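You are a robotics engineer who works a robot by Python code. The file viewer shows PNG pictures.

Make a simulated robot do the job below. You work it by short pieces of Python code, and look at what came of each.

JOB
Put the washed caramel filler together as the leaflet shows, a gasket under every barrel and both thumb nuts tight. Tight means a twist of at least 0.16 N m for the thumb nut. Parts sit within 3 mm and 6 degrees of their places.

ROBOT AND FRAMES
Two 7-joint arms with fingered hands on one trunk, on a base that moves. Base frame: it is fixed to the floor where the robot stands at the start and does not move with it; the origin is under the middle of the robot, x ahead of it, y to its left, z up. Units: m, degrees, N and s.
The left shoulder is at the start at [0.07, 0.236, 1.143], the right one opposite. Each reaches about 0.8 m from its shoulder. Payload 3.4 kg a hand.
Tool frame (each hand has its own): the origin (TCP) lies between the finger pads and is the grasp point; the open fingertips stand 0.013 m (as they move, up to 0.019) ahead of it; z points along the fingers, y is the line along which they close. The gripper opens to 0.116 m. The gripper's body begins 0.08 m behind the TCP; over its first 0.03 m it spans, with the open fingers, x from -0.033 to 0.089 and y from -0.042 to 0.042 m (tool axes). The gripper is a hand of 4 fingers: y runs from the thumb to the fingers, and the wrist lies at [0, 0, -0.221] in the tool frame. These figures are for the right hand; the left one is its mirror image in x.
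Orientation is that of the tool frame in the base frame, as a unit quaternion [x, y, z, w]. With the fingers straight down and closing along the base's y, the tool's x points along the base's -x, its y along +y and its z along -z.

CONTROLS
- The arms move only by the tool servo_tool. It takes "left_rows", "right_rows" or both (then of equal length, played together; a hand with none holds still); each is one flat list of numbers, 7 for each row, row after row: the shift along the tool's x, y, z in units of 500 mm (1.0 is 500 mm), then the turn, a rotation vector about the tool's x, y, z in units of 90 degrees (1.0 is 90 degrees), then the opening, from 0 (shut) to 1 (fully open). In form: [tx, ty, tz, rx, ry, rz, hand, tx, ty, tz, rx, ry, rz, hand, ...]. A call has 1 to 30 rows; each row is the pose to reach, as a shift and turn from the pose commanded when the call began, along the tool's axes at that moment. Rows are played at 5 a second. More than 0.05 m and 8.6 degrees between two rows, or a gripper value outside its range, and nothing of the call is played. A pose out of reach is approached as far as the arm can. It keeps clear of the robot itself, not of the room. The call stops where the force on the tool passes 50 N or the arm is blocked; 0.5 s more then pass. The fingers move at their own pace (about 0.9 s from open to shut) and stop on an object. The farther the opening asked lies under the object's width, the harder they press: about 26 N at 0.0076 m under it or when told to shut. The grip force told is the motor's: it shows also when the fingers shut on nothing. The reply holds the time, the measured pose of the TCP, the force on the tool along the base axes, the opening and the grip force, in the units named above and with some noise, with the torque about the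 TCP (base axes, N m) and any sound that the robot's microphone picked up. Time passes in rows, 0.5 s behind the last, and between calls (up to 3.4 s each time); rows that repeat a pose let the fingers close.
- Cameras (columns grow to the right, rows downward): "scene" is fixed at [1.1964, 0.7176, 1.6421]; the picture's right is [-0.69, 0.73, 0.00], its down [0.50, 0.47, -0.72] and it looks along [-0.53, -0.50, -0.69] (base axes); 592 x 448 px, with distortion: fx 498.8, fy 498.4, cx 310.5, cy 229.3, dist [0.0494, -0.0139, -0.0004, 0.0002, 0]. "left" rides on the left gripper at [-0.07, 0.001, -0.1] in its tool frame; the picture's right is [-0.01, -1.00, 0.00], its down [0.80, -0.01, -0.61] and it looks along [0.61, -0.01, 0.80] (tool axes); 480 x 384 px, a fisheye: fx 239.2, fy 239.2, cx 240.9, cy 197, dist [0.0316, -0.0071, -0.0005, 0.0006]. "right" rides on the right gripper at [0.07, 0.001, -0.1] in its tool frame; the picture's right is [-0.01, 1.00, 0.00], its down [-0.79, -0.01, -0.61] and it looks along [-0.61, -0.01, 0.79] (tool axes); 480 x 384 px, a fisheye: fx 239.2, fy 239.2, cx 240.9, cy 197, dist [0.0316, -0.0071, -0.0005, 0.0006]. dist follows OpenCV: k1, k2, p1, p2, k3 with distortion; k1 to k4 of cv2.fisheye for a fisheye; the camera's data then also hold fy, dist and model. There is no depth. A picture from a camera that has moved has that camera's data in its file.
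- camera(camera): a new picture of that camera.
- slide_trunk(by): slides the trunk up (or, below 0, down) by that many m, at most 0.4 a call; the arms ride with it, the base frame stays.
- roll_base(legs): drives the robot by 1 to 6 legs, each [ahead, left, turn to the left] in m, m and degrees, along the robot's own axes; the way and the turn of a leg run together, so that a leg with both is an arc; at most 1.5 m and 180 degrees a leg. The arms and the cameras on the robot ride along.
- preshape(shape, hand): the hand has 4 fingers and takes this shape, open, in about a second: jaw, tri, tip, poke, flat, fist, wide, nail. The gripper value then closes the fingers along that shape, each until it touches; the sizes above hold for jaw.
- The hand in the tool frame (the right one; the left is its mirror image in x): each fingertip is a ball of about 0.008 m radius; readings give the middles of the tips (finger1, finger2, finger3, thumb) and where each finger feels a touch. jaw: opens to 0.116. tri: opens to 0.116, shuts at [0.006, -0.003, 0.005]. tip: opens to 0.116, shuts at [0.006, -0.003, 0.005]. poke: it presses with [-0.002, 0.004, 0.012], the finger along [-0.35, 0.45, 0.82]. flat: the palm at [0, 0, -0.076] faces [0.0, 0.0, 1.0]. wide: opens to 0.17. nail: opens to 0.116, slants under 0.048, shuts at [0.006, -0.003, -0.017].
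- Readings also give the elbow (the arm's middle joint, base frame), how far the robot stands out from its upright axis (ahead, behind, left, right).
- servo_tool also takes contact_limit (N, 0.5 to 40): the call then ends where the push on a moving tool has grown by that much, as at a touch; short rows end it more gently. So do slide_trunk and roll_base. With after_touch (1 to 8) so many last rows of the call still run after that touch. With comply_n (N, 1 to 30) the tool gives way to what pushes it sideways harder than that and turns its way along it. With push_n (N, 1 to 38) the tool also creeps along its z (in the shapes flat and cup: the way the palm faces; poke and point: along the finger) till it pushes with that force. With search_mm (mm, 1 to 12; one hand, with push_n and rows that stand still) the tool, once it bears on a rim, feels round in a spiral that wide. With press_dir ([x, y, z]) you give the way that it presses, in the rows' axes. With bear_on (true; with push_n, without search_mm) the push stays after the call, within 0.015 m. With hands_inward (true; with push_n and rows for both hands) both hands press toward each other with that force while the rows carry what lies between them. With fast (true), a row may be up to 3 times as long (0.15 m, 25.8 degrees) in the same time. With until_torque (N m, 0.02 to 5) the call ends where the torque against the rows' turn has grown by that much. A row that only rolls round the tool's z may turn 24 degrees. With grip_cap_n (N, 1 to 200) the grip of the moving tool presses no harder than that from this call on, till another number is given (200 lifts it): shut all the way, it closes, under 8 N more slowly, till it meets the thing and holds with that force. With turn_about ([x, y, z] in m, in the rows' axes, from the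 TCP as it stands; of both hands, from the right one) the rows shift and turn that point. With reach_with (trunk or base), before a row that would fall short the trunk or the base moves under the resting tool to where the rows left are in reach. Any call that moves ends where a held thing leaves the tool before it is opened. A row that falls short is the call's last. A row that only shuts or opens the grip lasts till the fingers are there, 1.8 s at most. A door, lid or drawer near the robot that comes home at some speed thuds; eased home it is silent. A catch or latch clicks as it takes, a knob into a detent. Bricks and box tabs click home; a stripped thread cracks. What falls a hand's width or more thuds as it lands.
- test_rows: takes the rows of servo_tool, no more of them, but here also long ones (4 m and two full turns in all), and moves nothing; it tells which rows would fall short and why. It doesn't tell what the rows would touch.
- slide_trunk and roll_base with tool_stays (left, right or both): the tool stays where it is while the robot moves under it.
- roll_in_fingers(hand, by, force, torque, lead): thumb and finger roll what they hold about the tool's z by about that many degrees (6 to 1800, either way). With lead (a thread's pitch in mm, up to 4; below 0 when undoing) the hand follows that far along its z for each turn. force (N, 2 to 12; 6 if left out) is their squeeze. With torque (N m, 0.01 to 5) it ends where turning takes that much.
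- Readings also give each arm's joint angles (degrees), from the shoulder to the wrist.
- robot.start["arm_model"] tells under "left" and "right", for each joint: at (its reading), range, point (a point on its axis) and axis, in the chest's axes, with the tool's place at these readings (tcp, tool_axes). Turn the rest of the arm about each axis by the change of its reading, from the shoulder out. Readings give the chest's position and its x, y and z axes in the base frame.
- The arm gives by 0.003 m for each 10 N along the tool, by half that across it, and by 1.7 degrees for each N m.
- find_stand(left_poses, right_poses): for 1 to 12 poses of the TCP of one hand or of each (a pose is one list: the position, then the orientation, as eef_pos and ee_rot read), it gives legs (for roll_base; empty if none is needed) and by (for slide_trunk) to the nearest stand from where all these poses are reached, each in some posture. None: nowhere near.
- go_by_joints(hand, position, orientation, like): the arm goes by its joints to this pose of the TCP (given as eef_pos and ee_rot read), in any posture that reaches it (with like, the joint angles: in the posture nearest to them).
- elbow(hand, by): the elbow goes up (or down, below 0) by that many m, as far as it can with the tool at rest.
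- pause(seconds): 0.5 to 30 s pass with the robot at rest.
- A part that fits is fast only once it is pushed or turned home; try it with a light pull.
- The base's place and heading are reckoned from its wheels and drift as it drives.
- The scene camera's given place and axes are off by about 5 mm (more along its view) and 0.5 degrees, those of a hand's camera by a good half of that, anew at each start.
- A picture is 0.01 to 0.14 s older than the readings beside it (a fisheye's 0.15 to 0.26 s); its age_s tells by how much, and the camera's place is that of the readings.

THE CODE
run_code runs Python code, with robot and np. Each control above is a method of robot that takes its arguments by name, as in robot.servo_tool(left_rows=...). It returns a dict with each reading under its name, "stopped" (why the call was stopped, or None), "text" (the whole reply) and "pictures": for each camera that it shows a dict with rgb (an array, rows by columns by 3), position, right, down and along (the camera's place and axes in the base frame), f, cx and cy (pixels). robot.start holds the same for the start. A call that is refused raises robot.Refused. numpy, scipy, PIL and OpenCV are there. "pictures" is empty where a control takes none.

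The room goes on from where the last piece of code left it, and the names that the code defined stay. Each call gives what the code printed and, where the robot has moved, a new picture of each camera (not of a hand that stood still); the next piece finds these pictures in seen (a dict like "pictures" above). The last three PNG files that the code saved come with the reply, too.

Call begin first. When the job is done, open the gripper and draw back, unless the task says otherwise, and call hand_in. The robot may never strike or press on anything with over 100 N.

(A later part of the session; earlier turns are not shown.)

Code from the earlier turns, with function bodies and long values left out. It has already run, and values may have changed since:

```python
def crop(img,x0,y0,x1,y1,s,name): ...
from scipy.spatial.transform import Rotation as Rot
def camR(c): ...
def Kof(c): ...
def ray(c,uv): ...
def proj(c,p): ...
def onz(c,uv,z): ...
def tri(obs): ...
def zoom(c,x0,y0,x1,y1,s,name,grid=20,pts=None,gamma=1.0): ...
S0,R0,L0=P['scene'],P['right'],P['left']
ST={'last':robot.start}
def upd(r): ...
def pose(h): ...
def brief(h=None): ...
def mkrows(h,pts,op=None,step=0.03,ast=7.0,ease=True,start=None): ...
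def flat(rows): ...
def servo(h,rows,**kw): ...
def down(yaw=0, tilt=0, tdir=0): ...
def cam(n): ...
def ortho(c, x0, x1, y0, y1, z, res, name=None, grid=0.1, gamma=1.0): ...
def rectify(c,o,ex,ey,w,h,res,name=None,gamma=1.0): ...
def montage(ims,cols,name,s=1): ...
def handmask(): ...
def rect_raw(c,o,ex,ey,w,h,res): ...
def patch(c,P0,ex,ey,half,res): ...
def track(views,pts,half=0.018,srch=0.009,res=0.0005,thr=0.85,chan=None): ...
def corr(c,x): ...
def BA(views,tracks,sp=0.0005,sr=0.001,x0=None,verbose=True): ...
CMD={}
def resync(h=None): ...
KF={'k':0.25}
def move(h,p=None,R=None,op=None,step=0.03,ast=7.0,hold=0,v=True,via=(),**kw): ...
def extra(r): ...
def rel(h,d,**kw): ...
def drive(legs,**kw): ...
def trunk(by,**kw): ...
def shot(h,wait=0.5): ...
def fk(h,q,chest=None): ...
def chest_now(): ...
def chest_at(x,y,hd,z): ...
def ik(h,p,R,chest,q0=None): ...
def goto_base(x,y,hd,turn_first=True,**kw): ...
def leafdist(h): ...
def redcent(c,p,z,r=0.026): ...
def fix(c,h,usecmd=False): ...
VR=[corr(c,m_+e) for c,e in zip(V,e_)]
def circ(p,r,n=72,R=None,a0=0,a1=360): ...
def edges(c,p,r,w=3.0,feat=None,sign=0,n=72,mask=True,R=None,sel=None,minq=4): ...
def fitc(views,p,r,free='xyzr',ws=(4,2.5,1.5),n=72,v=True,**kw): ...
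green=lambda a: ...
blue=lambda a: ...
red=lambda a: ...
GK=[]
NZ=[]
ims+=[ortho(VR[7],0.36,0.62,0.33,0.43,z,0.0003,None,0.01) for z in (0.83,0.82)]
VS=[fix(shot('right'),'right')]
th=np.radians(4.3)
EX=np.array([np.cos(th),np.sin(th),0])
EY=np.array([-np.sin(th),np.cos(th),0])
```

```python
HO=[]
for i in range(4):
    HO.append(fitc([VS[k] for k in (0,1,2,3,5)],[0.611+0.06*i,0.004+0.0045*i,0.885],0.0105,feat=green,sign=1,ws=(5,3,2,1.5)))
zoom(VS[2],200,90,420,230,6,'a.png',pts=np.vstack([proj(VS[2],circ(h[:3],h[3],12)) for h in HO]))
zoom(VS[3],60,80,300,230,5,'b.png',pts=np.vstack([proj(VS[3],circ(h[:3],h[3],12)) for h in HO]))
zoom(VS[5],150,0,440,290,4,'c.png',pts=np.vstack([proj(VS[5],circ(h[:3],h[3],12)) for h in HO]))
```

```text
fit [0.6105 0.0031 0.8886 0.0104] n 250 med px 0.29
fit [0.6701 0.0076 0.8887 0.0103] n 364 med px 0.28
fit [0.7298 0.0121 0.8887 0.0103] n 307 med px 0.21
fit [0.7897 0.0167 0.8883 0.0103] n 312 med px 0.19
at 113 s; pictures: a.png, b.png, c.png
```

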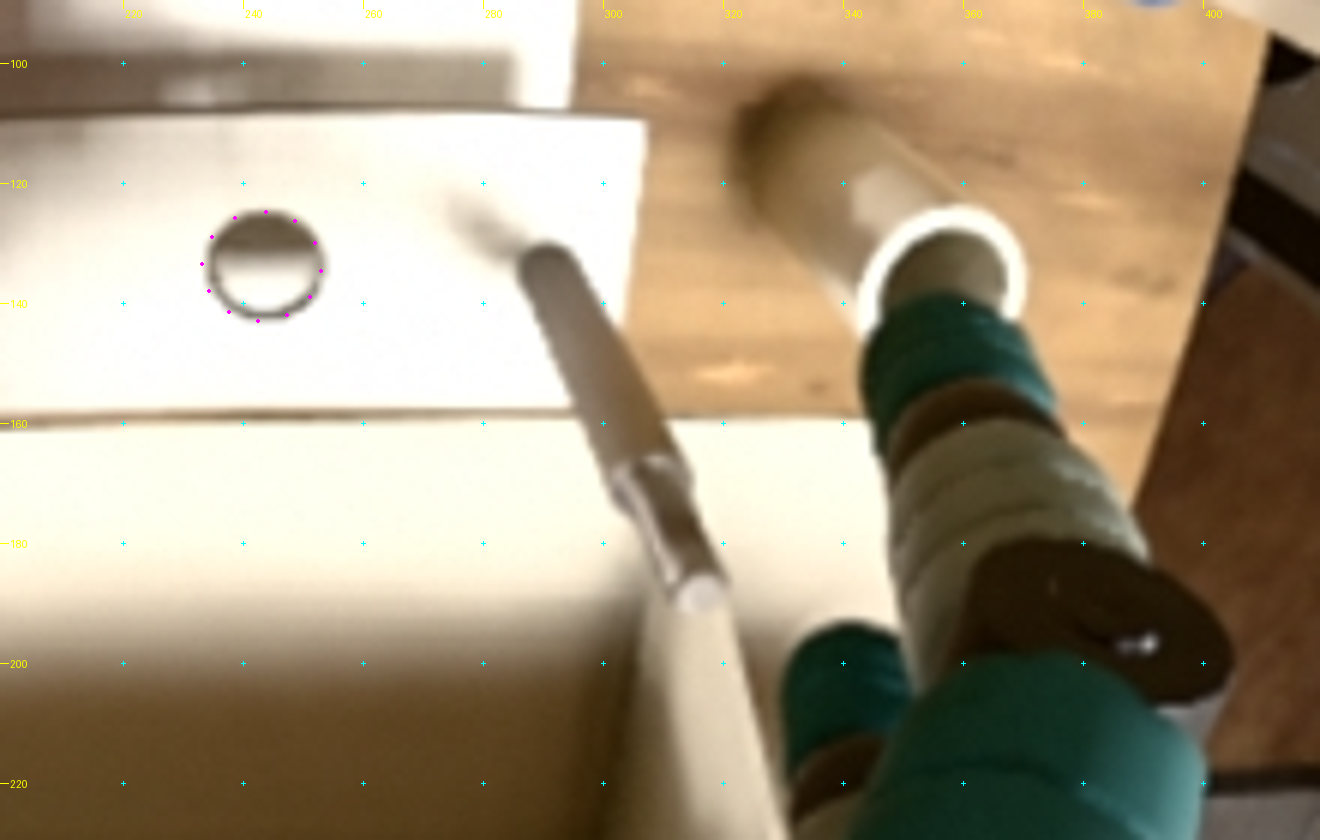

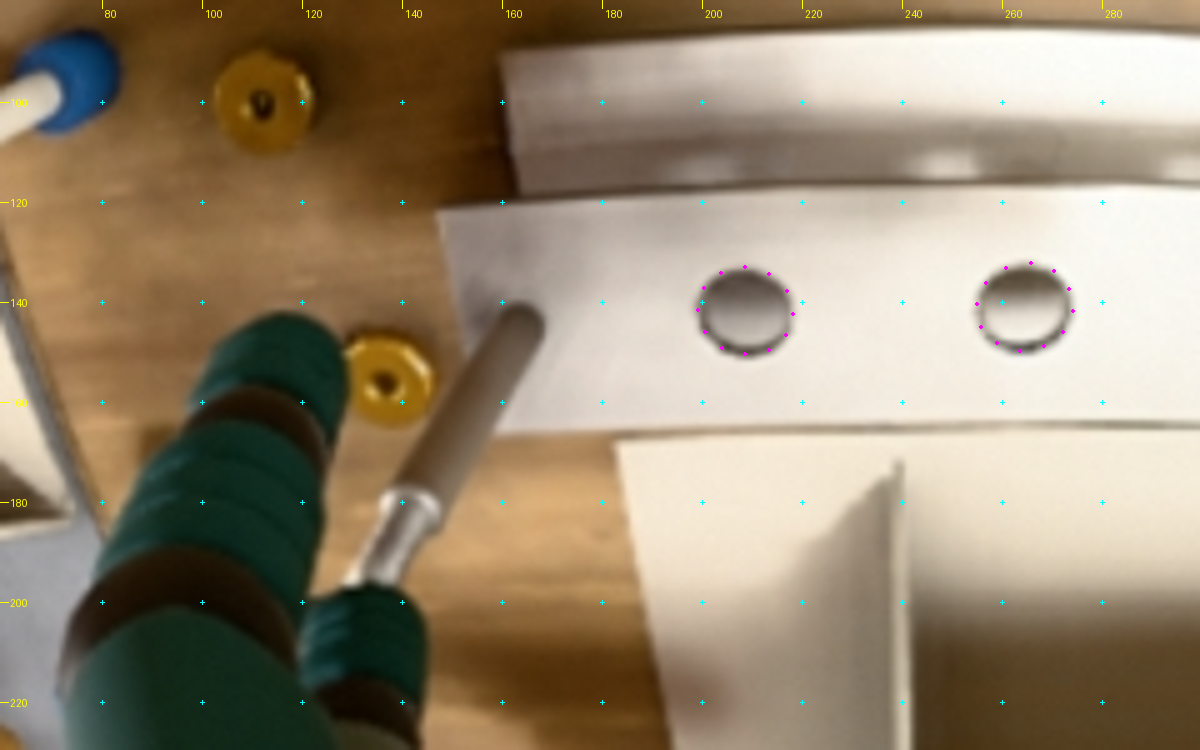

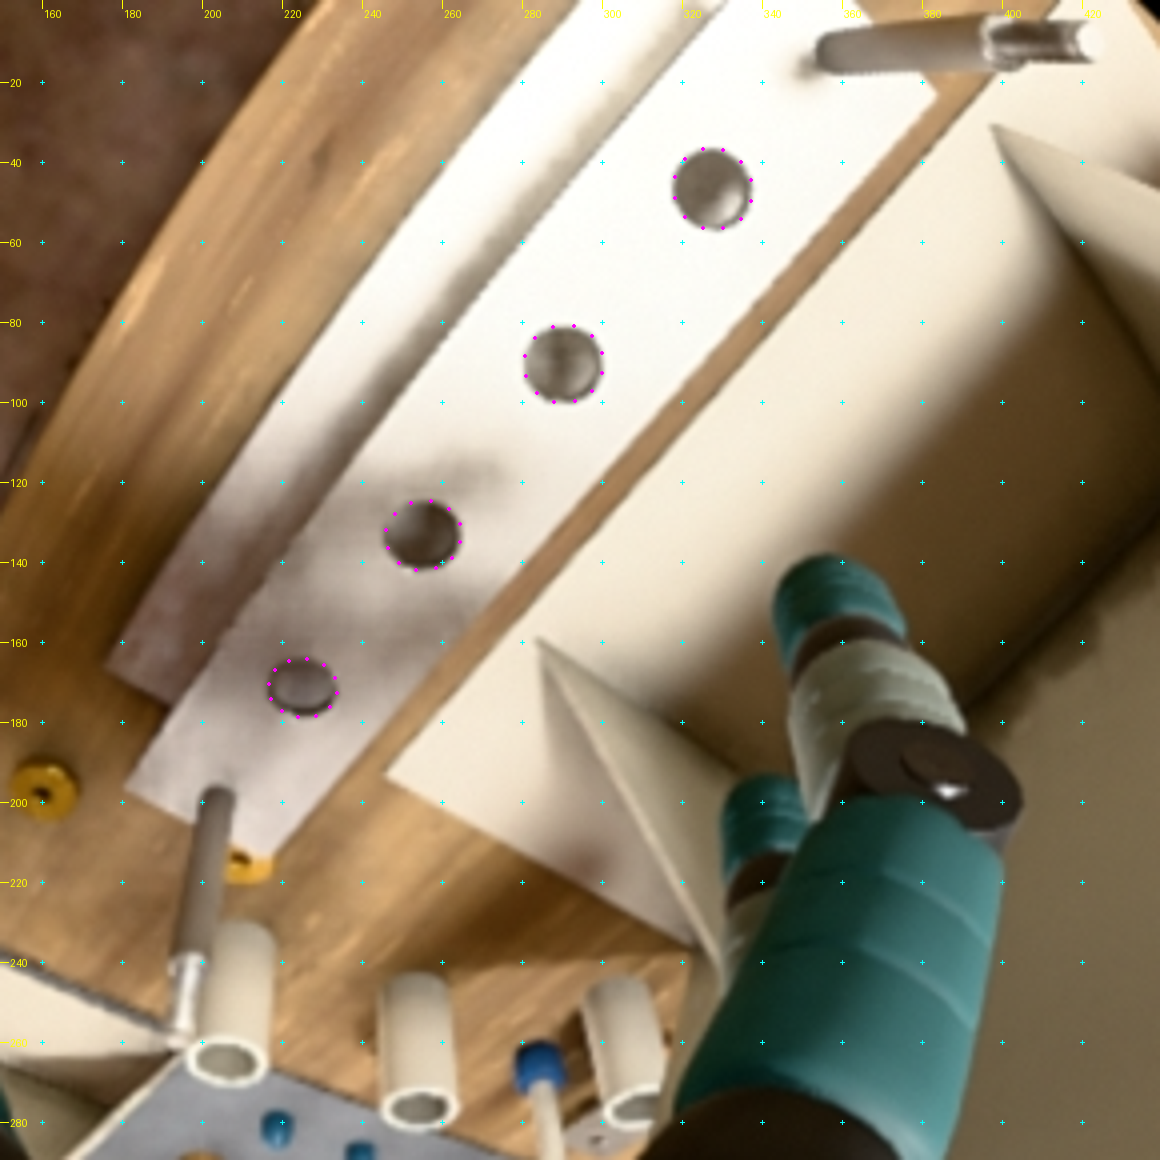

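```python
print('stud1 top',tri([(VS[2],(316,188.3)),(VS[5],(421.5,10))]))
print('stud1 sh',tri([(VS[2],(308,170.5)),(VS[5],(400.5,11))]))
print('stud2 sh',tri([(VS[3],(141.5,182)),(VS[5],(196,241))]))
def grip(h,op,n=3,**kw):
    r=servo(h,[[0,0,0,0,0,0,op]]*n,**kw); extra(r); return r
def touch(h): return {k:v for k,v in ST['last'].items() if k.startswith(h) and ('touch' in k or 'feel' in k)}
move('right',[0.66,-0.02,1.06],down(4))
FING=[]
for op in [0.7,0.5,0.4,0.3,0.25,0.2,0.1,0.45]:
    r=grip('right',op); print(op,r['right_grip_width'],r['right_finger_force'],r['right_fingertips']); FING.append(cam('right'))
montage([c['rgb'] for c in FING],4,'a.png',0.8)
```

```text
stud1 top (array([0.5591, 0.0008, 0.985 ]), [[-0.3, -0.5], [0.6, 0.1]])
stud1 sh (array([0.5582, 0.0022, 0.9575]), [[-0.3, -0.5], [0.6, 0.1]])
stud2 sh (array([0.8392, 0.0195, 0.9636]), [[0.3, -0.8], [0.3, 0.6]])
  move err 0.0026 0.5 right p [ 0.6623 -0.0201  1.0613] z [ 0.002 -0.006 -1.   ] y [-0.076  0.997 -0.006] F [-0.6, -0.2, 0.0] M [0.01, 0.01, 0.0] w 0.1157 ff 0.0 q [93.5, 127.4, -98.0, 111.5, 85.8, -85.9, -53.9] stop None
0.7 0.0802 0.0 [[0.0192, 0.0479, 0.0036], [-0.0179, 0.0477, 0.0038], [-0.019, -0.0478, 0.0043], [0.019, -0.0495, 0.0053]]
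0.5 0.0573 0.1 [[0.0188, 0.037, 0.0033], [-0.0186, 0.0359, 0.0039], [-0.019, -0.0368, 0.0031], [0.0193, -0.037, 0.0042]]
0.4 0.0468 0.1 [[0.019, 0.0316, 0.0049], [-0.0179, 0.0314, 0.0042], [-0.0189, -0.0321, 0.0058], [0.0194, -0.0327, 0.0045]]
0.3 0.0338 0.1 [[0.0192, 0.0257, 0.0058], [-0.0184, 0.0246, 0.0048], [-0.0187, -0.0254, 0.0049], [0.0192, -0.0253, 0.0046]]
0.25 0.0292 0.1 [[0.0191, 0.022, 0.0044], [-0.0192, 0.0224, 0.0036], [-0.0188, -0.0214, 0.0048], [0.0189, -0.0239, 0.0044]]
0.2 0.0225 0.0 [[0.0193, 0.0191, 0.0048], [-0.0195, 0.0182, 0.0043], [-0.0192, -0.0196, 0.0047], [0.0192, -0.0205, 0.0056]]
0.1 0.0117 0.0 [[0.0185, 0.013, 0.0034], [-0.0189, 0.0129, 0.0043], [-0.0187, -0.0129, 0.0036], [0.02, -0.0143, 0.0046]]
0.45 0.0518 0.0 [[0.0193, 0.0346, 0.0047], [-0.0186, 0.0335, 0.0051], [-0.0187, -0.034, 0.0046], [0.0195, -0.0335, 0.0051]]
at 126 s; pictures: scene, right, a.png
```

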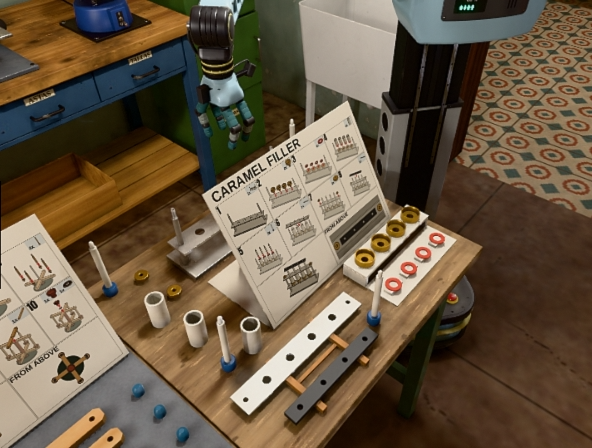

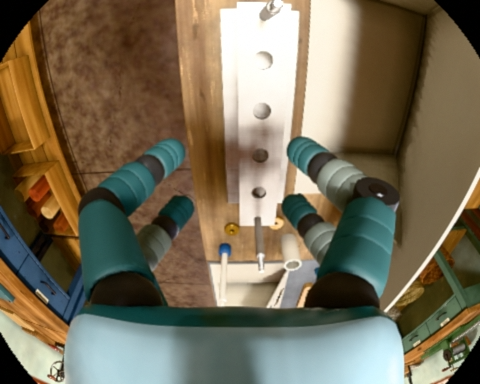

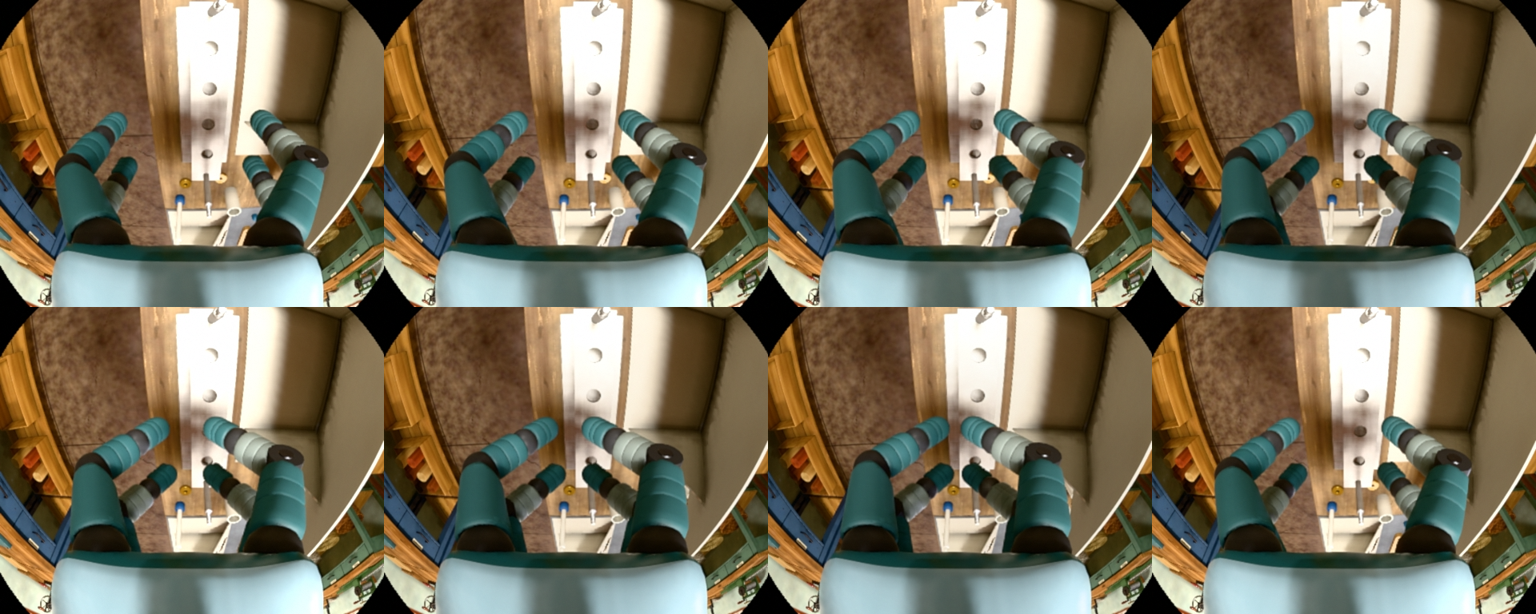

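```python
YAW=4.3
move('right',[0.62,-0.01,1.13],down(YAW)); trunk(0.04)
ZT=1.17
def over_to_rack(p,yaw=YAW):
    p0=CMD['right'][0]
    move('right',[p[0],p[1],p[2]],down(yaw),via=[([p0[0],p0[1],ZT],None),([0.58,0.13,ZT],down(yaw)),([max(p[0],0.48),p[1]+0.01,ZT-0.03],None)],step=0.035)
over_to_rack([NZ[0][0],NZ[0][1],0.93]); print(leafdist('right'))
c=fix(shot('right'),'right')
print(fitc([c],NZ[0][:3],0.0075,free='xy',feat=red,sign=1,mask=False),NZ[0])
```

```text
move err 0.0030 0.1 right p [ 0.6179 -0.0079  1.1302] z [-0.     0.002 -1.   ] y [-0.076  0.997  0.002] F [-0.3, -0.2, -0.2] M [-0.01, 0.01, 0.02] w 0.0518 ff 0.1 q [93.8, 132.7, -84.9, 122.2, 92.0, -98.0, -48.8] stop None
chest [0.0609, 0.1318, 1.3547] None
  move err 0.0018 0.3 right p [0.4017 0.2948 0.9289] z [ 0.    -0.004 -1.   ] y [-0.072  0.997 -0.004] F [0.0, -0.1, 0.0] M [0.01, 0.01, 0.03] w 0.0521 ff 0.1 q [64.5, 56.3, -104.8, 121.5, 57.2, -68.6, 35.3] stop None
[0.193 0.141 0.093]
fit [0.4001 0.2938 0.8569 0.0075] n 74 med px 0.26
[0.4001 0.2938 0.8569 0.0075] [0.4006 0.2939 0.8569 0.0075]
at 135 s; pictures: scene, right, left
```

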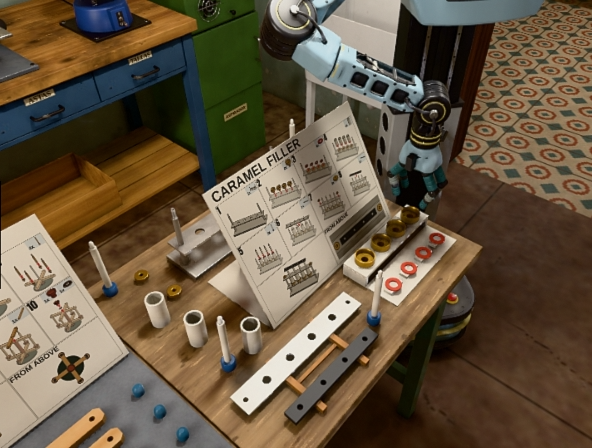

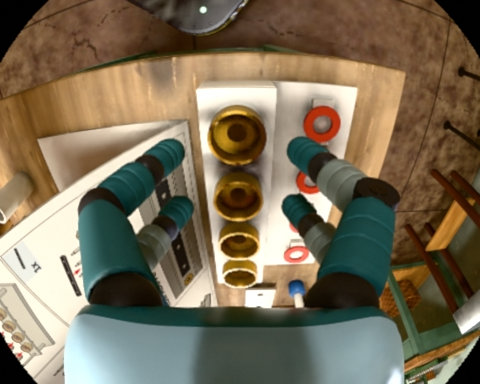

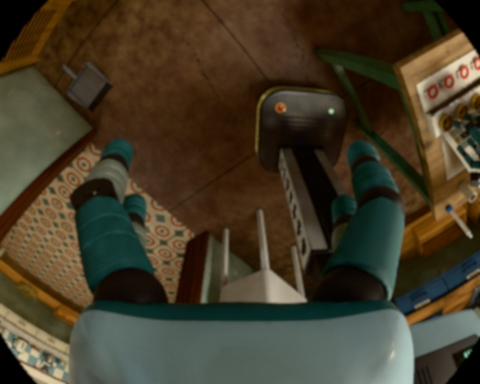

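```python
r=upd(robot.elbow(hand='right',by=0.04)); print(r['right_elbow'],leafdist('right'))
move('right',[NZ[0][0],NZ[0][1],0.89],step=0.02); print(leafdist('right'))
move('right',[NZ[0][0],NZ[0][1],0.869],step=0.008,contact_limit=4); print(leafdist('right'))
r=grip('right',0.0,n=4,grip_cap_n=10); print(r['text'])
c=fix(shot('right'),'right')
```

```text
[0.5645, 0.0942, 1.3123] [0.224 0.162 0.092]
  move err 0.0006 0.2 right p [0.4011 0.2942 0.8902] z [ 0.    -0.004 -1.   ] y [-0.072  0.997 -0.004] F [-0.2, 0.7, 0.0] M [0.0, 0.0, 0.02] w 0.0521 ff 0.2 q [77.6, 48.4, -125.5, 116.0, 58.5, -55.9, 42.0] stop None
[0.205 0.144 0.075]
  move err 0.0017 0.1 right p [0.4009 0.2936 0.8674] z [ 0.    -0.004 -1.   ] y [-0.072  0.997 -0.004] F [-0.5, 0.8, 0.5] M [-0.02, -0.02, 0.01] w 0.0521 ff 0.0 q [74.4, 46.4, -125.5, 112.2, 56.7, -53.7, 42.4] stop None
[0.193 0.134 0.064]
t: 140.8
left_eef_pos: [0.0142, 0.5949, 1.1996]
left_ee_rot: [-0.47, 0.883, 0.003, -0.002]
left_contact_force: [0.1, 0.7, 0.5]
left_mean force: [0.1, 0.09, 0.13]
left_moment: [0.02, 0.01, 0.0]
left_grip_width: 0.1159
left_finger_force: 0.2
left_shape: jaw
left_fingertips: [[-0.019, 0.0654, 0.0054], [0.0188, 0.066, 0.0048], [0.0192, -0.0666, 0.0051], [-0.0187, -0.0655, 0.0054]]
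left_joint angles: [95.5, 81.5, -82.0, 129.1, -81.1, 100.2, -41.5]
left_elbow: [-0.2752, 0.5275, 1.366]
right_eef_pos: [0.4011, 0.2935, 0.867]
right_ee_rot: [-0.036, 0.999, -0.002, 0.0]
right_contact_force: [-0.4, -0.1, 0.7]
right_mean force: [-0.26, -0.1, 0.16]
right_moment: [0.0, 0.0, 0.02]
right_grip_width: 0.0257
right_finger_force: 7.3
right_shape: jaw
right_fingertips: [[0.0185, 0.0211, 0.0037], [-0.0192, 0.0199, 0.0036], [-0.0182, -0.0189, 0.0043], [0.0181, -0.0204, 0.0043]]
right_touch: [[0.0153, 0.0165, 0.0037], [-0.0135, 0.0162, 0.0038], [-0.0137, -0.0149, 0.0039], [0.015, -0.0158, 0.0034]]
right_joint angles: [74.3, 46.4, -125.5, 112.2, 56.6, -53.6, 42.5]
right_elbow: [0.5543, 0.1149, 1.2846]
right joints allow a turn about the tool's z of: [140.0, -220.0]
trunk travel left (down, up): [-0.863, 0.077]
robot x, y, heading: [0.0599, 0.1296, 56.0]
stands out: [0.455, 0.263, 0.569, 0.492]
chest position: [0.0626, 0.133, 1.3558]
chest axes: [[0.56, 0.8285, -0.0022], [-0.8285, 0.56, -0.0004], [0.0009, 0.002, 1.0]]
at 141 s; pictures: scene, right
```

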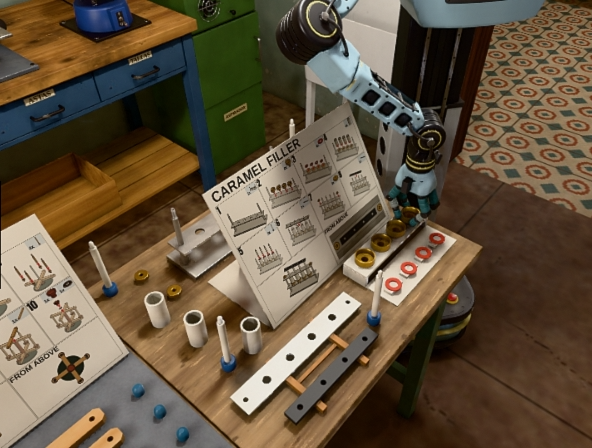

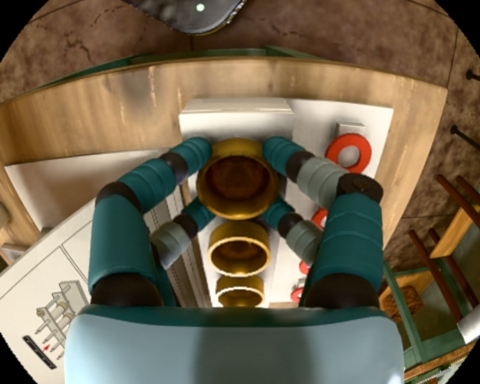

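```python
print(fitc([c],NZ[0][:3],0.0075,free='xy',feat=red,sign=1,mask=False))
rel('right',[0,0,0.06],step=0.01)
c=fix(shot('right'),'right'); print(touch('right'),ST['last']['right_mean force'])
def toolcam(c):
    # the same picture with the camera given in a frame at the TCP: x=-tool x, y=tool y, z=-tool z (up)
    F=c['tR']*Rot.from_quat([0,1,0,0]); d=dict(c); d['position']=F.inv().apply(np.array(c['position'])-c['tp'])
    d['right'],d['down'],d['along']=(F.inv().as_matrix()@camR(c)).T; return d
t=toolcam(c)
a=fitc([t],[0,0,0.001],0.0194,free='xyz',feat=red,sign=1,mask=False,ws=(4,3,2))
b=fitc([t],[0,0,-0.0105],0.0075,free='xyz',feat=red,sign=1,mask=False,ws=(4,3,2))
zoom(t,170,110,310,250,7,'a.png',pts=np.vstack([proj(t,circ(a[:3],a[3],24)),proj(t,circ(b[:3],b[3],12)),proj(t,circ(a[:3],0.022,24))]),gamma=0.7)
s=cam('scene'); zoom(s,380,150,460,230,10,'b.png')
```

```text
fit [0.4003 0.2946 0.8569 0.0075] n 18 med px 0.18
[0.4003 0.2946 0.8569 0.0075]
  move err 0.0006 0.1 right p [0.4011 0.2937 0.9281] z [ 0.    -0.002 -1.   ] y [-0.072  0.997 -0.002] F [0.1, 0.2, 0.0] M [-0.04, 0.01, 0.01] w 0.0251 ff 10.2 q [81.7, 52.3, -123.7, 122.1, 61.3, -60.2, 40.9] stop None
{'right_touch': [[0.0145, 0.0161, 0.004], [-0.015, 0.0161, 0.0057], [-0.0149, -0.0151, 0.0037], [0.0143, -0.0151, 0.0042]]} [0.22, 0.12, -1.16]
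fit [0.0001 0.0004 0.0004 0.0194] n 54 med px 0.33
fit [ 0.0009  0.0009 -0.0118  0.0075] n 21 med px 0.22
at 144 s; pictures: scene, right, a.png, b.png
```

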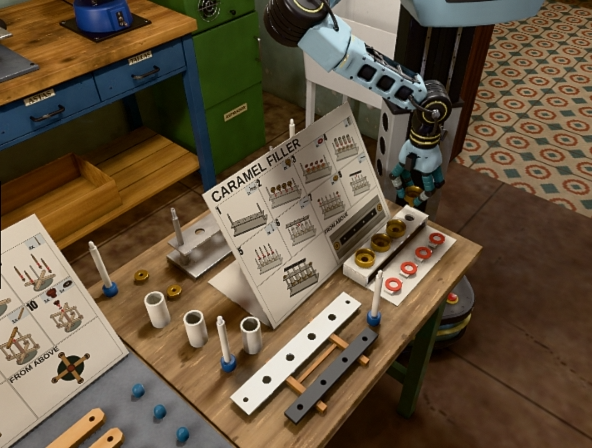

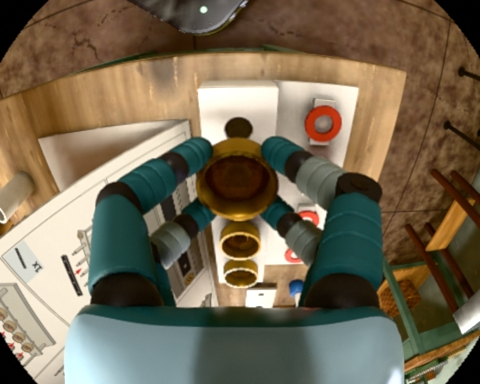

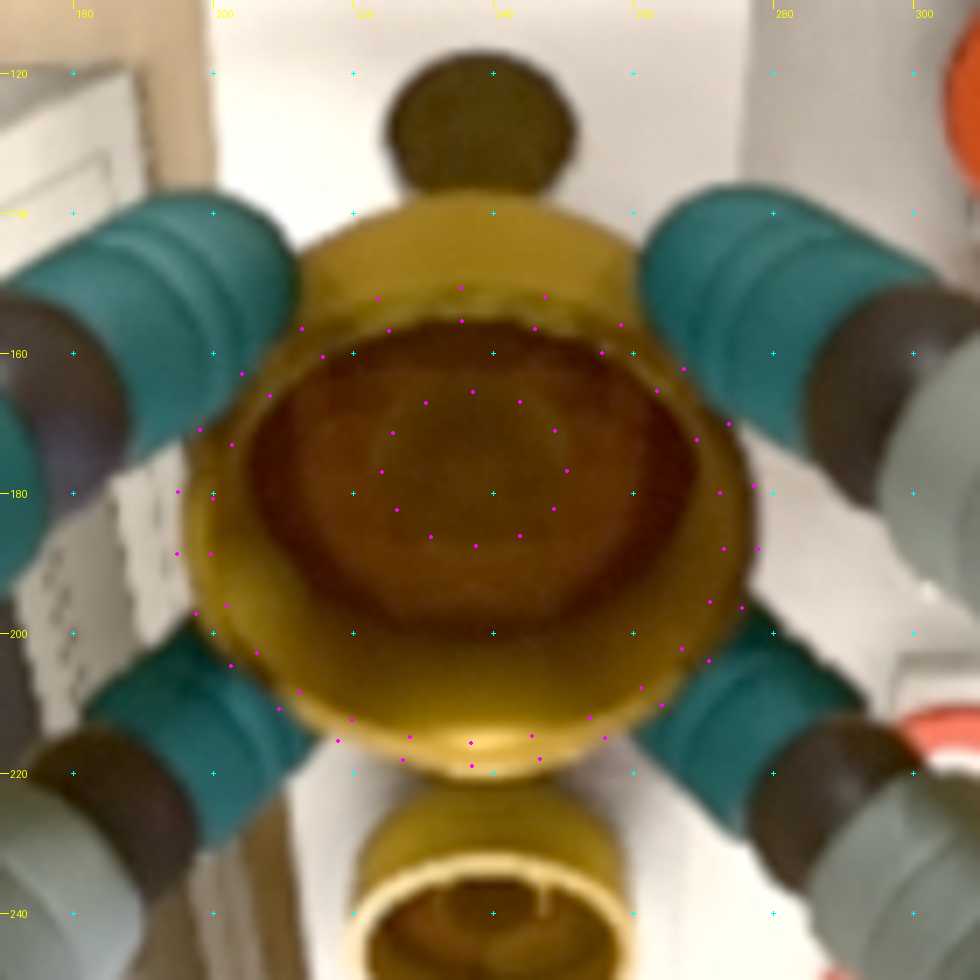

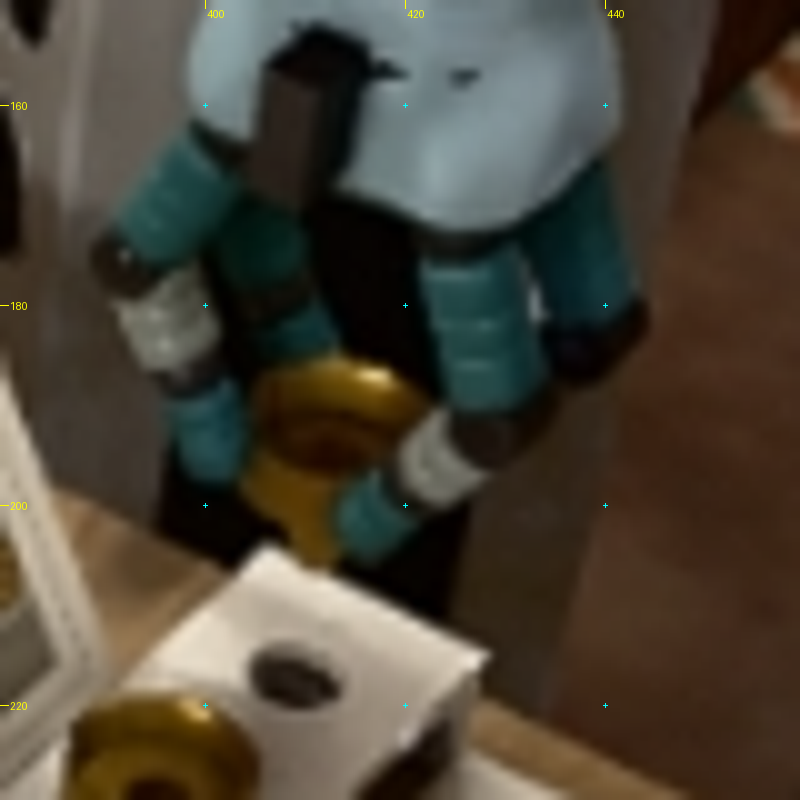

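```python
def over_to_stand(p,yaw=YAW):
    p0=CMD['right'][0]
    move('right',p,down(yaw),via=[([max(p0[0],0.48),p0[1]+0.01,ZT-0.03],None),([0.58,0.15,ZT],None),([max(p[0],0.63),p[1],ZT],down(yaw))],step=0.03)
over_to_stand([HO[1][0],HO[1][1],0.975]); print(leafdist('right'),touch('right'))
c=fix(shot('right'),'right')
for i in (0,1): print(fitc([c],HO[i][:3],0.0104,free='xy',feat=green,sign=1,mask=False),HO[i])
zoom(c,170,20,310,240,5,'a.png',pts=np.vstack([proj(c,circ(h[:3],h[3],12)) for h in HO]))
```

```text
move err 0.0028 0.3 right p [0.6705 0.0067 0.9776] z [ 0.    -0.002 -1.   ] y [-0.07   0.998 -0.002] F [-1.2, 0.3, -1.3] M [0.0, 0.02, 0.01] w 0.0242 ff 9.8 q [94.0, 115.7, -120.2, 102.4, 81.9, -64.4, -49.2] stop None
[0.289 0.161 0.119] {'right_touch': [[0.0146, 0.0167, 0.0045], [-0.0157, 0.016, 0.0041], [-0.015, -0.0146, 0.0042], [0.015, -0.0149, 0.0036]]}
fit [0.6105 0.0039 0.8886 0.0104] n 54 med px 0.11
[0.6105 0.0039 0.8886 0.0104] [0.6105 0.0031 0.8886 0.0104]
fit [0.67   0.0083 0.8887 0.0104] n 74 med px 0.20
[0.67   0.0083 0.8887 0.0104] [0.6701 0.0076 0.8887 0.0103]
at 154 s; pictures: scene, right, a.png
```

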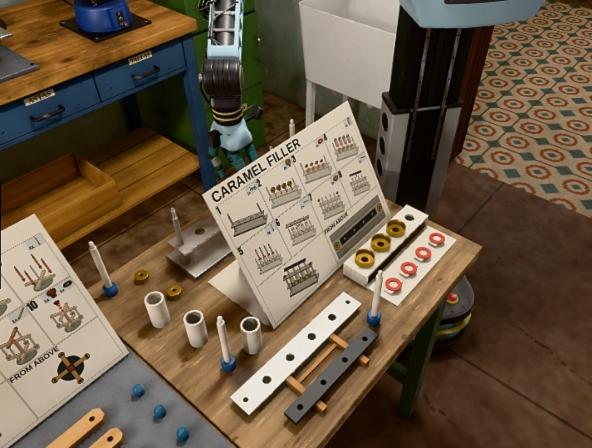

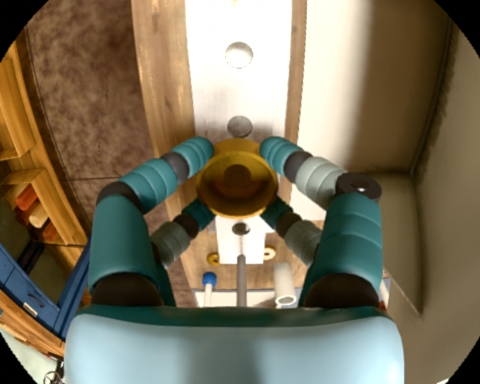

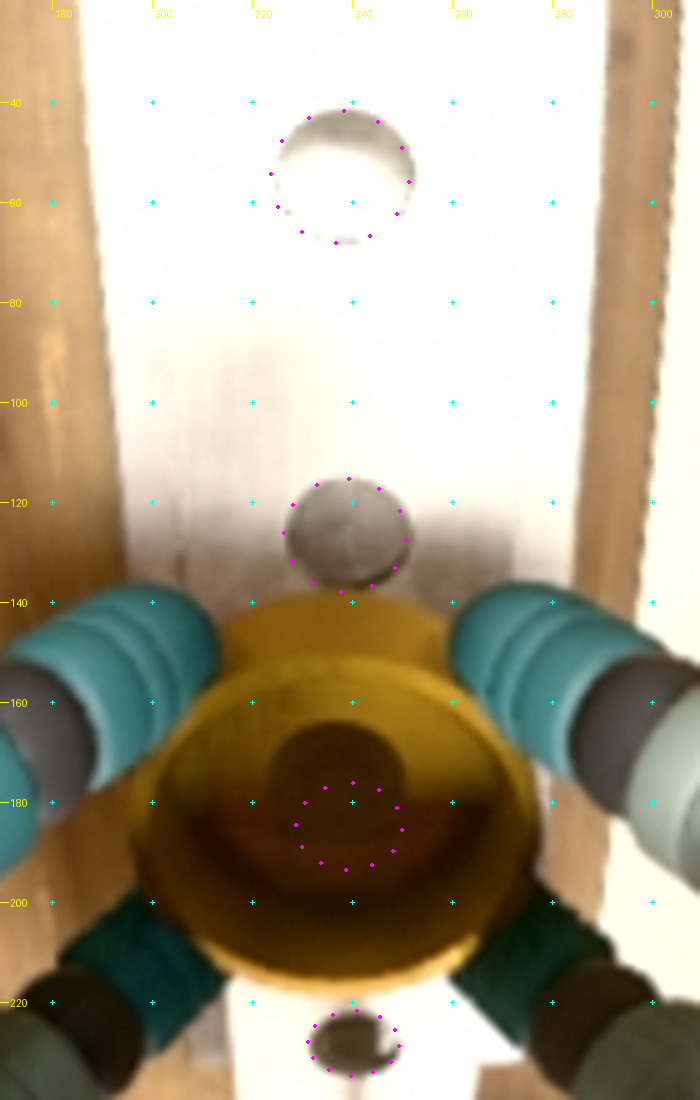

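```python
def align(h,c,target,offs=(0,0)):
    # shift the commanded pose so that the in-hand point (offs, in the up-frame) is over target, as measured in picture c
    F=c['tR']*Rot.from_quat([0,1,0,0]); d=np.array([target[0],target[1],0])-F.apply([offs[0],offs[1],0])-c['tp']; d[2]=0
    CMD[h]=(CMD[h][0]+0.6*(c['tp']-CMD[h][0]),CMD[h][1])
    return c['tp']+d
tg_=align('right',c,(0.6700,0.0081),(0.0003,0.0007)); print(tg_,CMD['right'][0])
KF['k']=0.15
move('right',[tg_[0],tg_[1],0.94],step=0.015)
r=move('right',[tg_[0],tg_[1],0.8995],step=0.004,contact_limit=3,hold=2); print(r['right_mean force'] if 'right_mean force' in r else None,touch('right'))
```

```text
[0.6698 0.0074 0.9773] [0.6702 0.0066 0.9767]
  move err 0.0023 0.2 right p [0.6714 0.0084 0.9387] z [ 0.    -0.002 -1.   ] y [-0.07   0.998 -0.002] F [-0.1, -0.2, -1.1] M [0.0, -0.07, 0.0] w 0.0241 ff 10.2 q [98.1, 111.5, -131.0, 97.6, 81.4, -57.2, -48.5] stop None
  !! stopped in row 13 (right hand): the force on the tool changed by as much as was asked; the commanded pose now lies on the row's line, as far along as the tool got []
  move err 0.0038 0.2 right p [0.6714 0.0074 0.9029] z [ 0.002 -0.002 -1.   ] y [-0.07   0.998 -0.002] F [0.3, 0.4, -0.6] M [0.02, -0.01, 0.01] w 0.0248 ff 10.5 q [81.4, 101.3, -128.0, 92.2, 89.9, -43.4, -47.8] stop stopped in row 13 (right hand): the force on the tool changed by as much as was asked; the commanded pose now lies on the row's line, as far along as the tool got
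None {'right_touch': [[0.0154, 0.016, 0.0036], [-0.0157, 0.0159, 0.0048], [-0.0149, -0.0141, 0.0044], [0.0147, -0.0146, 0.0038]]}
at 159 s; pictures: scene, right
```

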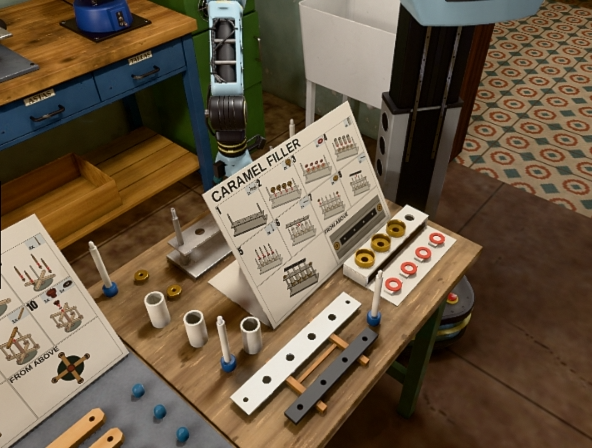

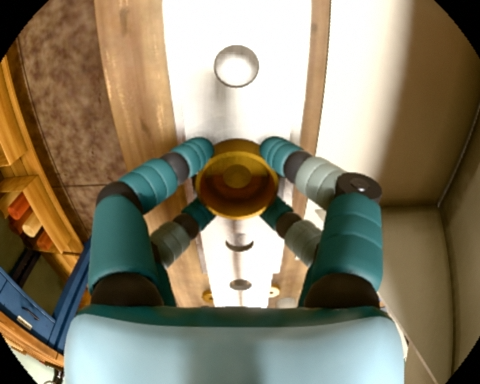

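```python
r=servo('right',[[0,0,0,0,0,0,0.0]]*5,push_n=5); resync('right'); brief('right'); extra(r); print(r['text'].split('\n')[0:3])
r=grip('right',0.45,n=3); resync('right'); brief('right')
KF['k']=0.3
rel('right',[0,0,0.06],step=0.015)
c=fix(shot('right'),'right')
zf=HO[1][2]+0.003
print(fitc([c],[*HO[1][:2],zf],0.0075,free='xy',feat=red,sign=1,mask=False),HO[1])
print(fitc([c],HO[0][:3],0.0104,free='xy',feat=green,sign=1,mask=False),HO[0])
zoom(c,170,20,310,240,5,'a.png',pts=np.vstack([proj(c,circ([*HO[1][:2],HO[1][2]+dz],rr,24)) for dz,rr in [(0.0145,0.022),(0.003,0.0075),(0,0.022)]]))
```

```text
right p [0.6712 0.0076 0.9026] z [ 0.002  0.    -1.   ] y [-0.07   0.998 -0.   ] F [0.4, -0.8, 5.1] M [-0.01, -0.02, 0.02] w 0.0249 ff 10.1 q [81.3, 101.0, -128.1, 92.0, 90.1, -43.1, -47.9] stop None
['t: 160.2', 'left_eef_pos: [0.0149, 0.5956, 1.2005]', 'left_ee_rot: [-0.47, 0.883, 0.004, -0.002]']
right p [0.671  0.0073 0.9038] z [ 0.    -0.002 -1.   ] y [-0.07   0.998 -0.002] F [0.0, -0.4, -0.1] M [0.02, -0.03, 0.0] w 0.0529 ff 0.1 q [81.2, 101.0, -128.1, 91.9, 90.2, -43.1, -48.0] stop None
  move err 0.0024 0.0 right p [0.6704 0.0061 0.9618] z [ 0.    -0.002 -1.   ] y [-0.07   0.998 -0.002] F [0.1, 0.4, -0.3] M [0.01, 0.01, 0.01] w 0.0529 ff 0.1 q [79.1, 110.1, -115.1, 100.1, 87.2, -54.4, -48.1] stop None
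fit [0.6708 0.0073 0.8917 0.0075] n 74 med px 0.38
[0.6708 0.0073 0.8917 0.0075] [0.6701 0.0076 0.8887 0.0103]
fit [0.611  0.0034 0.8886 0.0104] n 72 med px 0.40
[0.611  0.0034 0.8886 0.0104] [0.6105 0.0031 0.8886 0.0104]
at 164 s; pictures: scene, right, a.png
```

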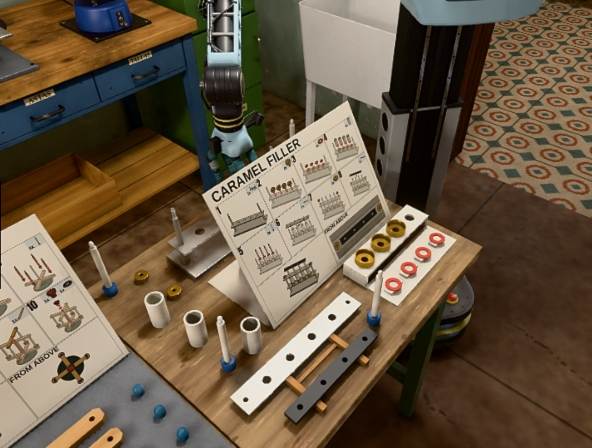

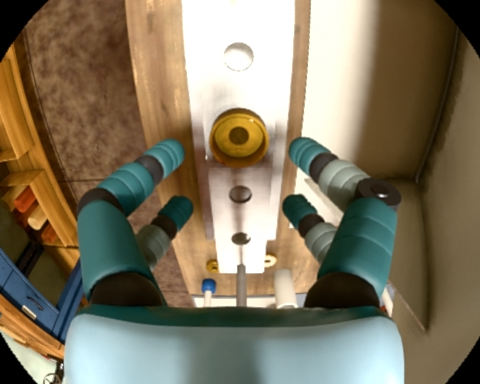

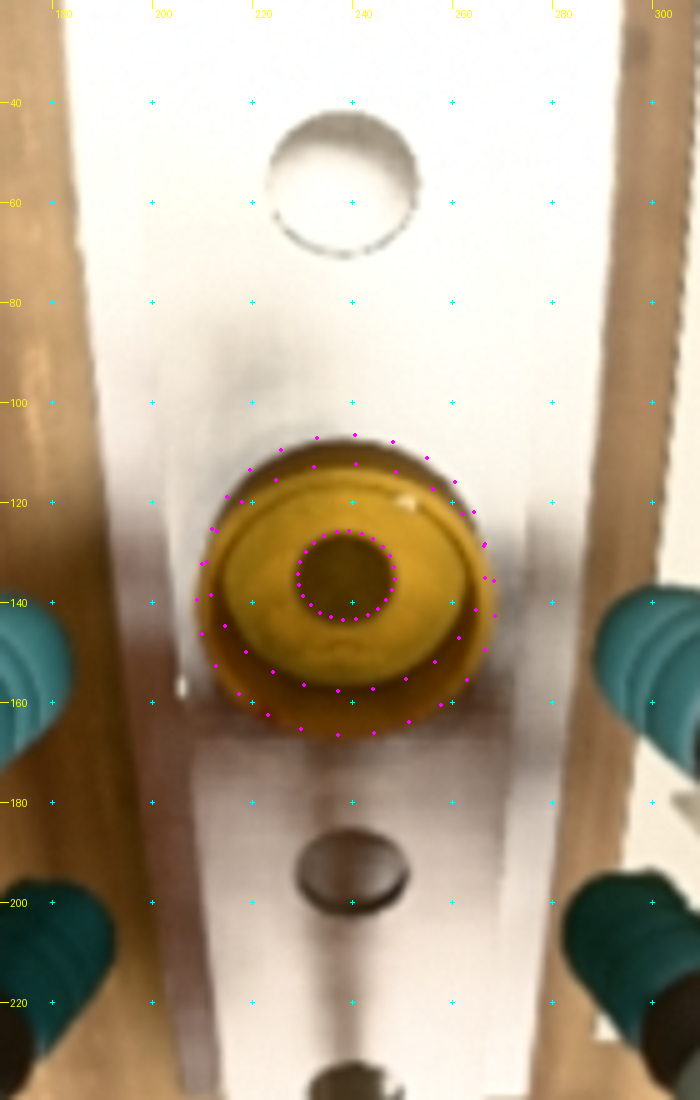

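```python
def settle(h,p,R=None,n=2,tol=0.0008):
    for _ in range(n):
        move(h,p,R,v=False,hold=1)
def pick_nozzle(i):
    over_to_rack([NZ[i][0],NZ[i][1],0.93]); d=leafdist('right')
    if d[1]<0.16: upd(robot.elbow(hand='right',by=0.04)); print('elbow',d,leafdist('right'))
    c=fix(shot('right'),'right'); x=fitc([c],NZ[i][:3],0.0075,free='xy',feat=red,sign=1,mask=False)
    assert np.linalg.norm(x[:2]-NZ[i][:2])<0.003
    t=align('right',c,0.5*(x+NZ[i]))
    move('right',[t[0],t[1],0.89],step=0.02,v=False)
    r=move('right',[t[0],t[1],0.8685],step=0.008,contact_limit=4); print(leafdist('right')); assert not r['stopped']
    r=grip('right',0.0,n=4,grip_cap_n=10); z0=pose('right')[0][2]
    rel('right',[0,0,0.05],step=0.01,v=False)
    c=fix(shot('right'),'right'); print(touch('right'),ST['last']['right_mean force'],ST['last']['right_grip_width'])
    assert len(ST['last']['right_touch'])==4 and 0.022<ST['last']['right_grip_width']<0.029
    return c
def place_nozzle(j,yaw=YAW,offs=(0.0003,0.0007)):
    over_to_stand([HO[j][0],HO[j][1],1.03],yaw); print(leafdist('right'))
    move('right',[HO[j][0],HO[j][1],0.977],step=0.02,v=False)
    c=fix(shot('right'),'right'); x=fitc([c],HO[j][:3],0.0104,free='xy',feat=green,sign=1,mask=False)
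    assert np.linalg.norm(x[:2]-HO[j][:2])<0.003 and len(ST['last']['right_touch'])==4
    t=align('right',c,0.7*x+0.3*HO[j],offs); KF['k']=0.15
    move('right',[t[0],t[1],0.94],step=0.015,v=False)
    r=move('right',[t[0],t[1],0.8985],step=0.004,contact_limit=3,hold=2); KF['k']=0.3
    assert pose('right')[0][2]<0.9055
    r=servo('right',[[0,0,0,0,0,0,0.0]]*5,push_n=4); resync('right'); brief('right'); extra(r)
    r=grip('right',0.45,n=3); resync('right')
    rel('right',[0,0,0.06],step=0.015,v=False)
    c=fix(shot('right'),'right')
    print(fitc([c],[*HO[j][:2],HO[j][2]+0.003],0.0075,free='xy',feat=red,sign=1,mask=False,v=False),HO[j])
    return c
pick_nozzle(1); c=place_nozzle(2)
```

```text
move err 0.0038 0.3 right p [0.4573 0.2975 0.928 ] z [ 0.002  0.    -1.   ] y [-0.08   0.997 -0.   ] F [0.3, 0.1, -0.7] M [0.01, 0.01, 0.02] w 0.0529 ff 0.1 q [58.5, 61.4, -95.0, 115.5, 60.6, -68.2, 22.0] stop None
elbow [0.2   0.133 0.092] [0.226 0.152 0.092]
fit [0.46   0.2982 0.8569 0.0075] n 73 med px 0.31
  move err 0.0020 0.2 right p [0.4621 0.298  0.8682] z [ 0.002  0.    -1.   ] y [-0.082  0.997 -0.   ] F [-0.4, -0.5, -0.3] M [-0.04, 0.01, -0.02] w 0.0529 ff 0.1 q [70.5, 53.0, -118.4, 105.4, 61.7, -52.8, 26.7] stop None
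[0.196 0.122 0.064]
{'right_touch': [[0.0148, 0.0163, 0.0047], [-0.0144, 0.0149, 0.0042], [-0.0154, -0.0155, 0.004], [0.0154, -0.016, 0.0036]]} [-0.44, 0.5, -1.32] 0.0271
  move err 0.0020 0.2 right p [0.7279 0.0116 1.0297] z [-0.002 -0.    -1.   ] y [-0.072  0.997  0.   ] F [0.3, 0.2, -0.5] M [-0.01, 0.0, 0.0] w 0.0275 ff 9.8 q [102.2, 110.0, -116.7, 90.5, 85.5, -75.0, -56.1] stop None
[0.291 0.2   0.118]
fit [0.7309 0.0132 0.8887 0.0104] n 70 med px 0.27
  !! stopped in row 13 (right hand): the force on the tool changed by as much as was asked; the commanded pose now lies on the row's line, as far along as the tool got []
  move err 0.0056 0.1 right p [0.73   0.0138 0.9038] z [-0.002 -0.    -1.   ] y [-0.072  0.997  0.   ] F [-0.7, -0.3, -0.2] M [0.01, -0.04, -0.04] w 0.0273 ff 9.9 q [86.5, 89.9, -135.3, 74.1, 107.4, -43.6, -61.5] stop stopped in row 13 (right hand): the force on the tool changed by as much as was asked; the commanded pose now lies on the row's line, as far along as the tool got
right p [0.7299 0.0139 0.9033] z [ 0.    -0.002 -1.   ] y [-0.072  0.997 -0.002] F [1.3, 0.0, 4.9] M [0.02, -0.02, 0.01] w 0.0274 ff 10.2 q [86.2, 89.6, -135.4, 73.8, 107.7, -43.4, -61.6] stop None
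[0.7316 0.0126 0.8917 0.0075] [0.7298 0.0121 0.8887 0.0103]
at 205 s; pictures: scene, right
```

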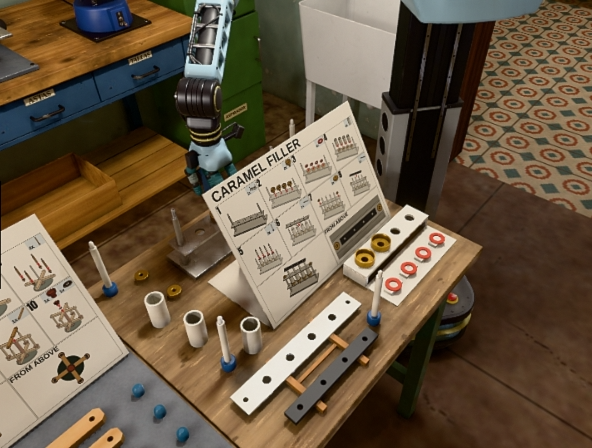

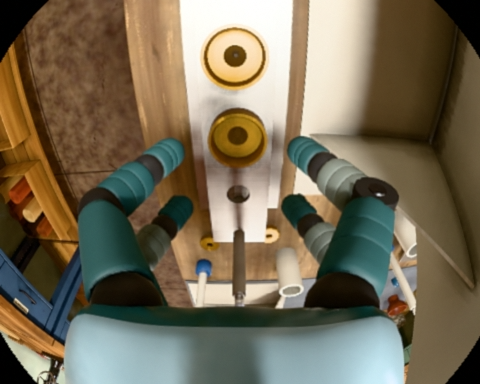

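```python
pick_nozzle(2); c=place_nozzle(3); print(leafdist('right'))
```

```text
move err 0.0019 0.2 right p [0.5185 0.302  0.9298] z [ 0.002  0.002 -1.   ] y [-0.076  0.997  0.002] F [-0.3, -0.2, 0.5] M [0.03, -0.01, 0.01] w 0.0525 ff 0.0 q [68.9, 63.9, -103.2, 107.6, 69.3, -62.6, 11.3] stop None
elbow [0.224 0.144 0.093] [0.254 0.161 0.092]
fit [0.5202 0.3036 0.8569 0.0075] n 74 med px 0.31
  move err 0.0015 0.1 right p [0.5212 0.303  0.8674] z [ 0.002  0.002 -1.   ] y [-0.076  0.997  0.002] F [0.4, 0.0, -0.3] M [0.0, 0.0, 0.01] w 0.0525 ff 0.0 q [75.4, 53.7, -122.3, 96.7, 71.8, -47.9, 14.1] stop None
[0.21  0.128 0.065]
{'right_touch': [[0.0154, 0.0138, 0.0031], [-0.014, 0.0125, 0.0046], [-0.0152, -0.0176, 0.0046], [0.0151, -0.0195, 0.004]]} [-0.14, -0.62, -1.11] 0.0308
Traceback (most recent call last):
  File "code30", line 2, in <module>
    pick_nozzle(2); c=place_nozzle(3); print(leafdist('right'))
    ~~~~~~~~~~~^^^
  File "code29", line 16, in pick_nozzle
    assert len(ST['last']['right_touch'])==4 and 0.022<ST['last']['right_grip_width']<0.029
           ^^^^^^^^^^^^^^^^^^^^^^^^^^^^^^^^^^^^^^^^^^^^^^^^^^^^^^^^^^^^^^^^^^^^^^^^^^^^^^^^
AssertionError
at 223 s; pictures: scene, right
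```

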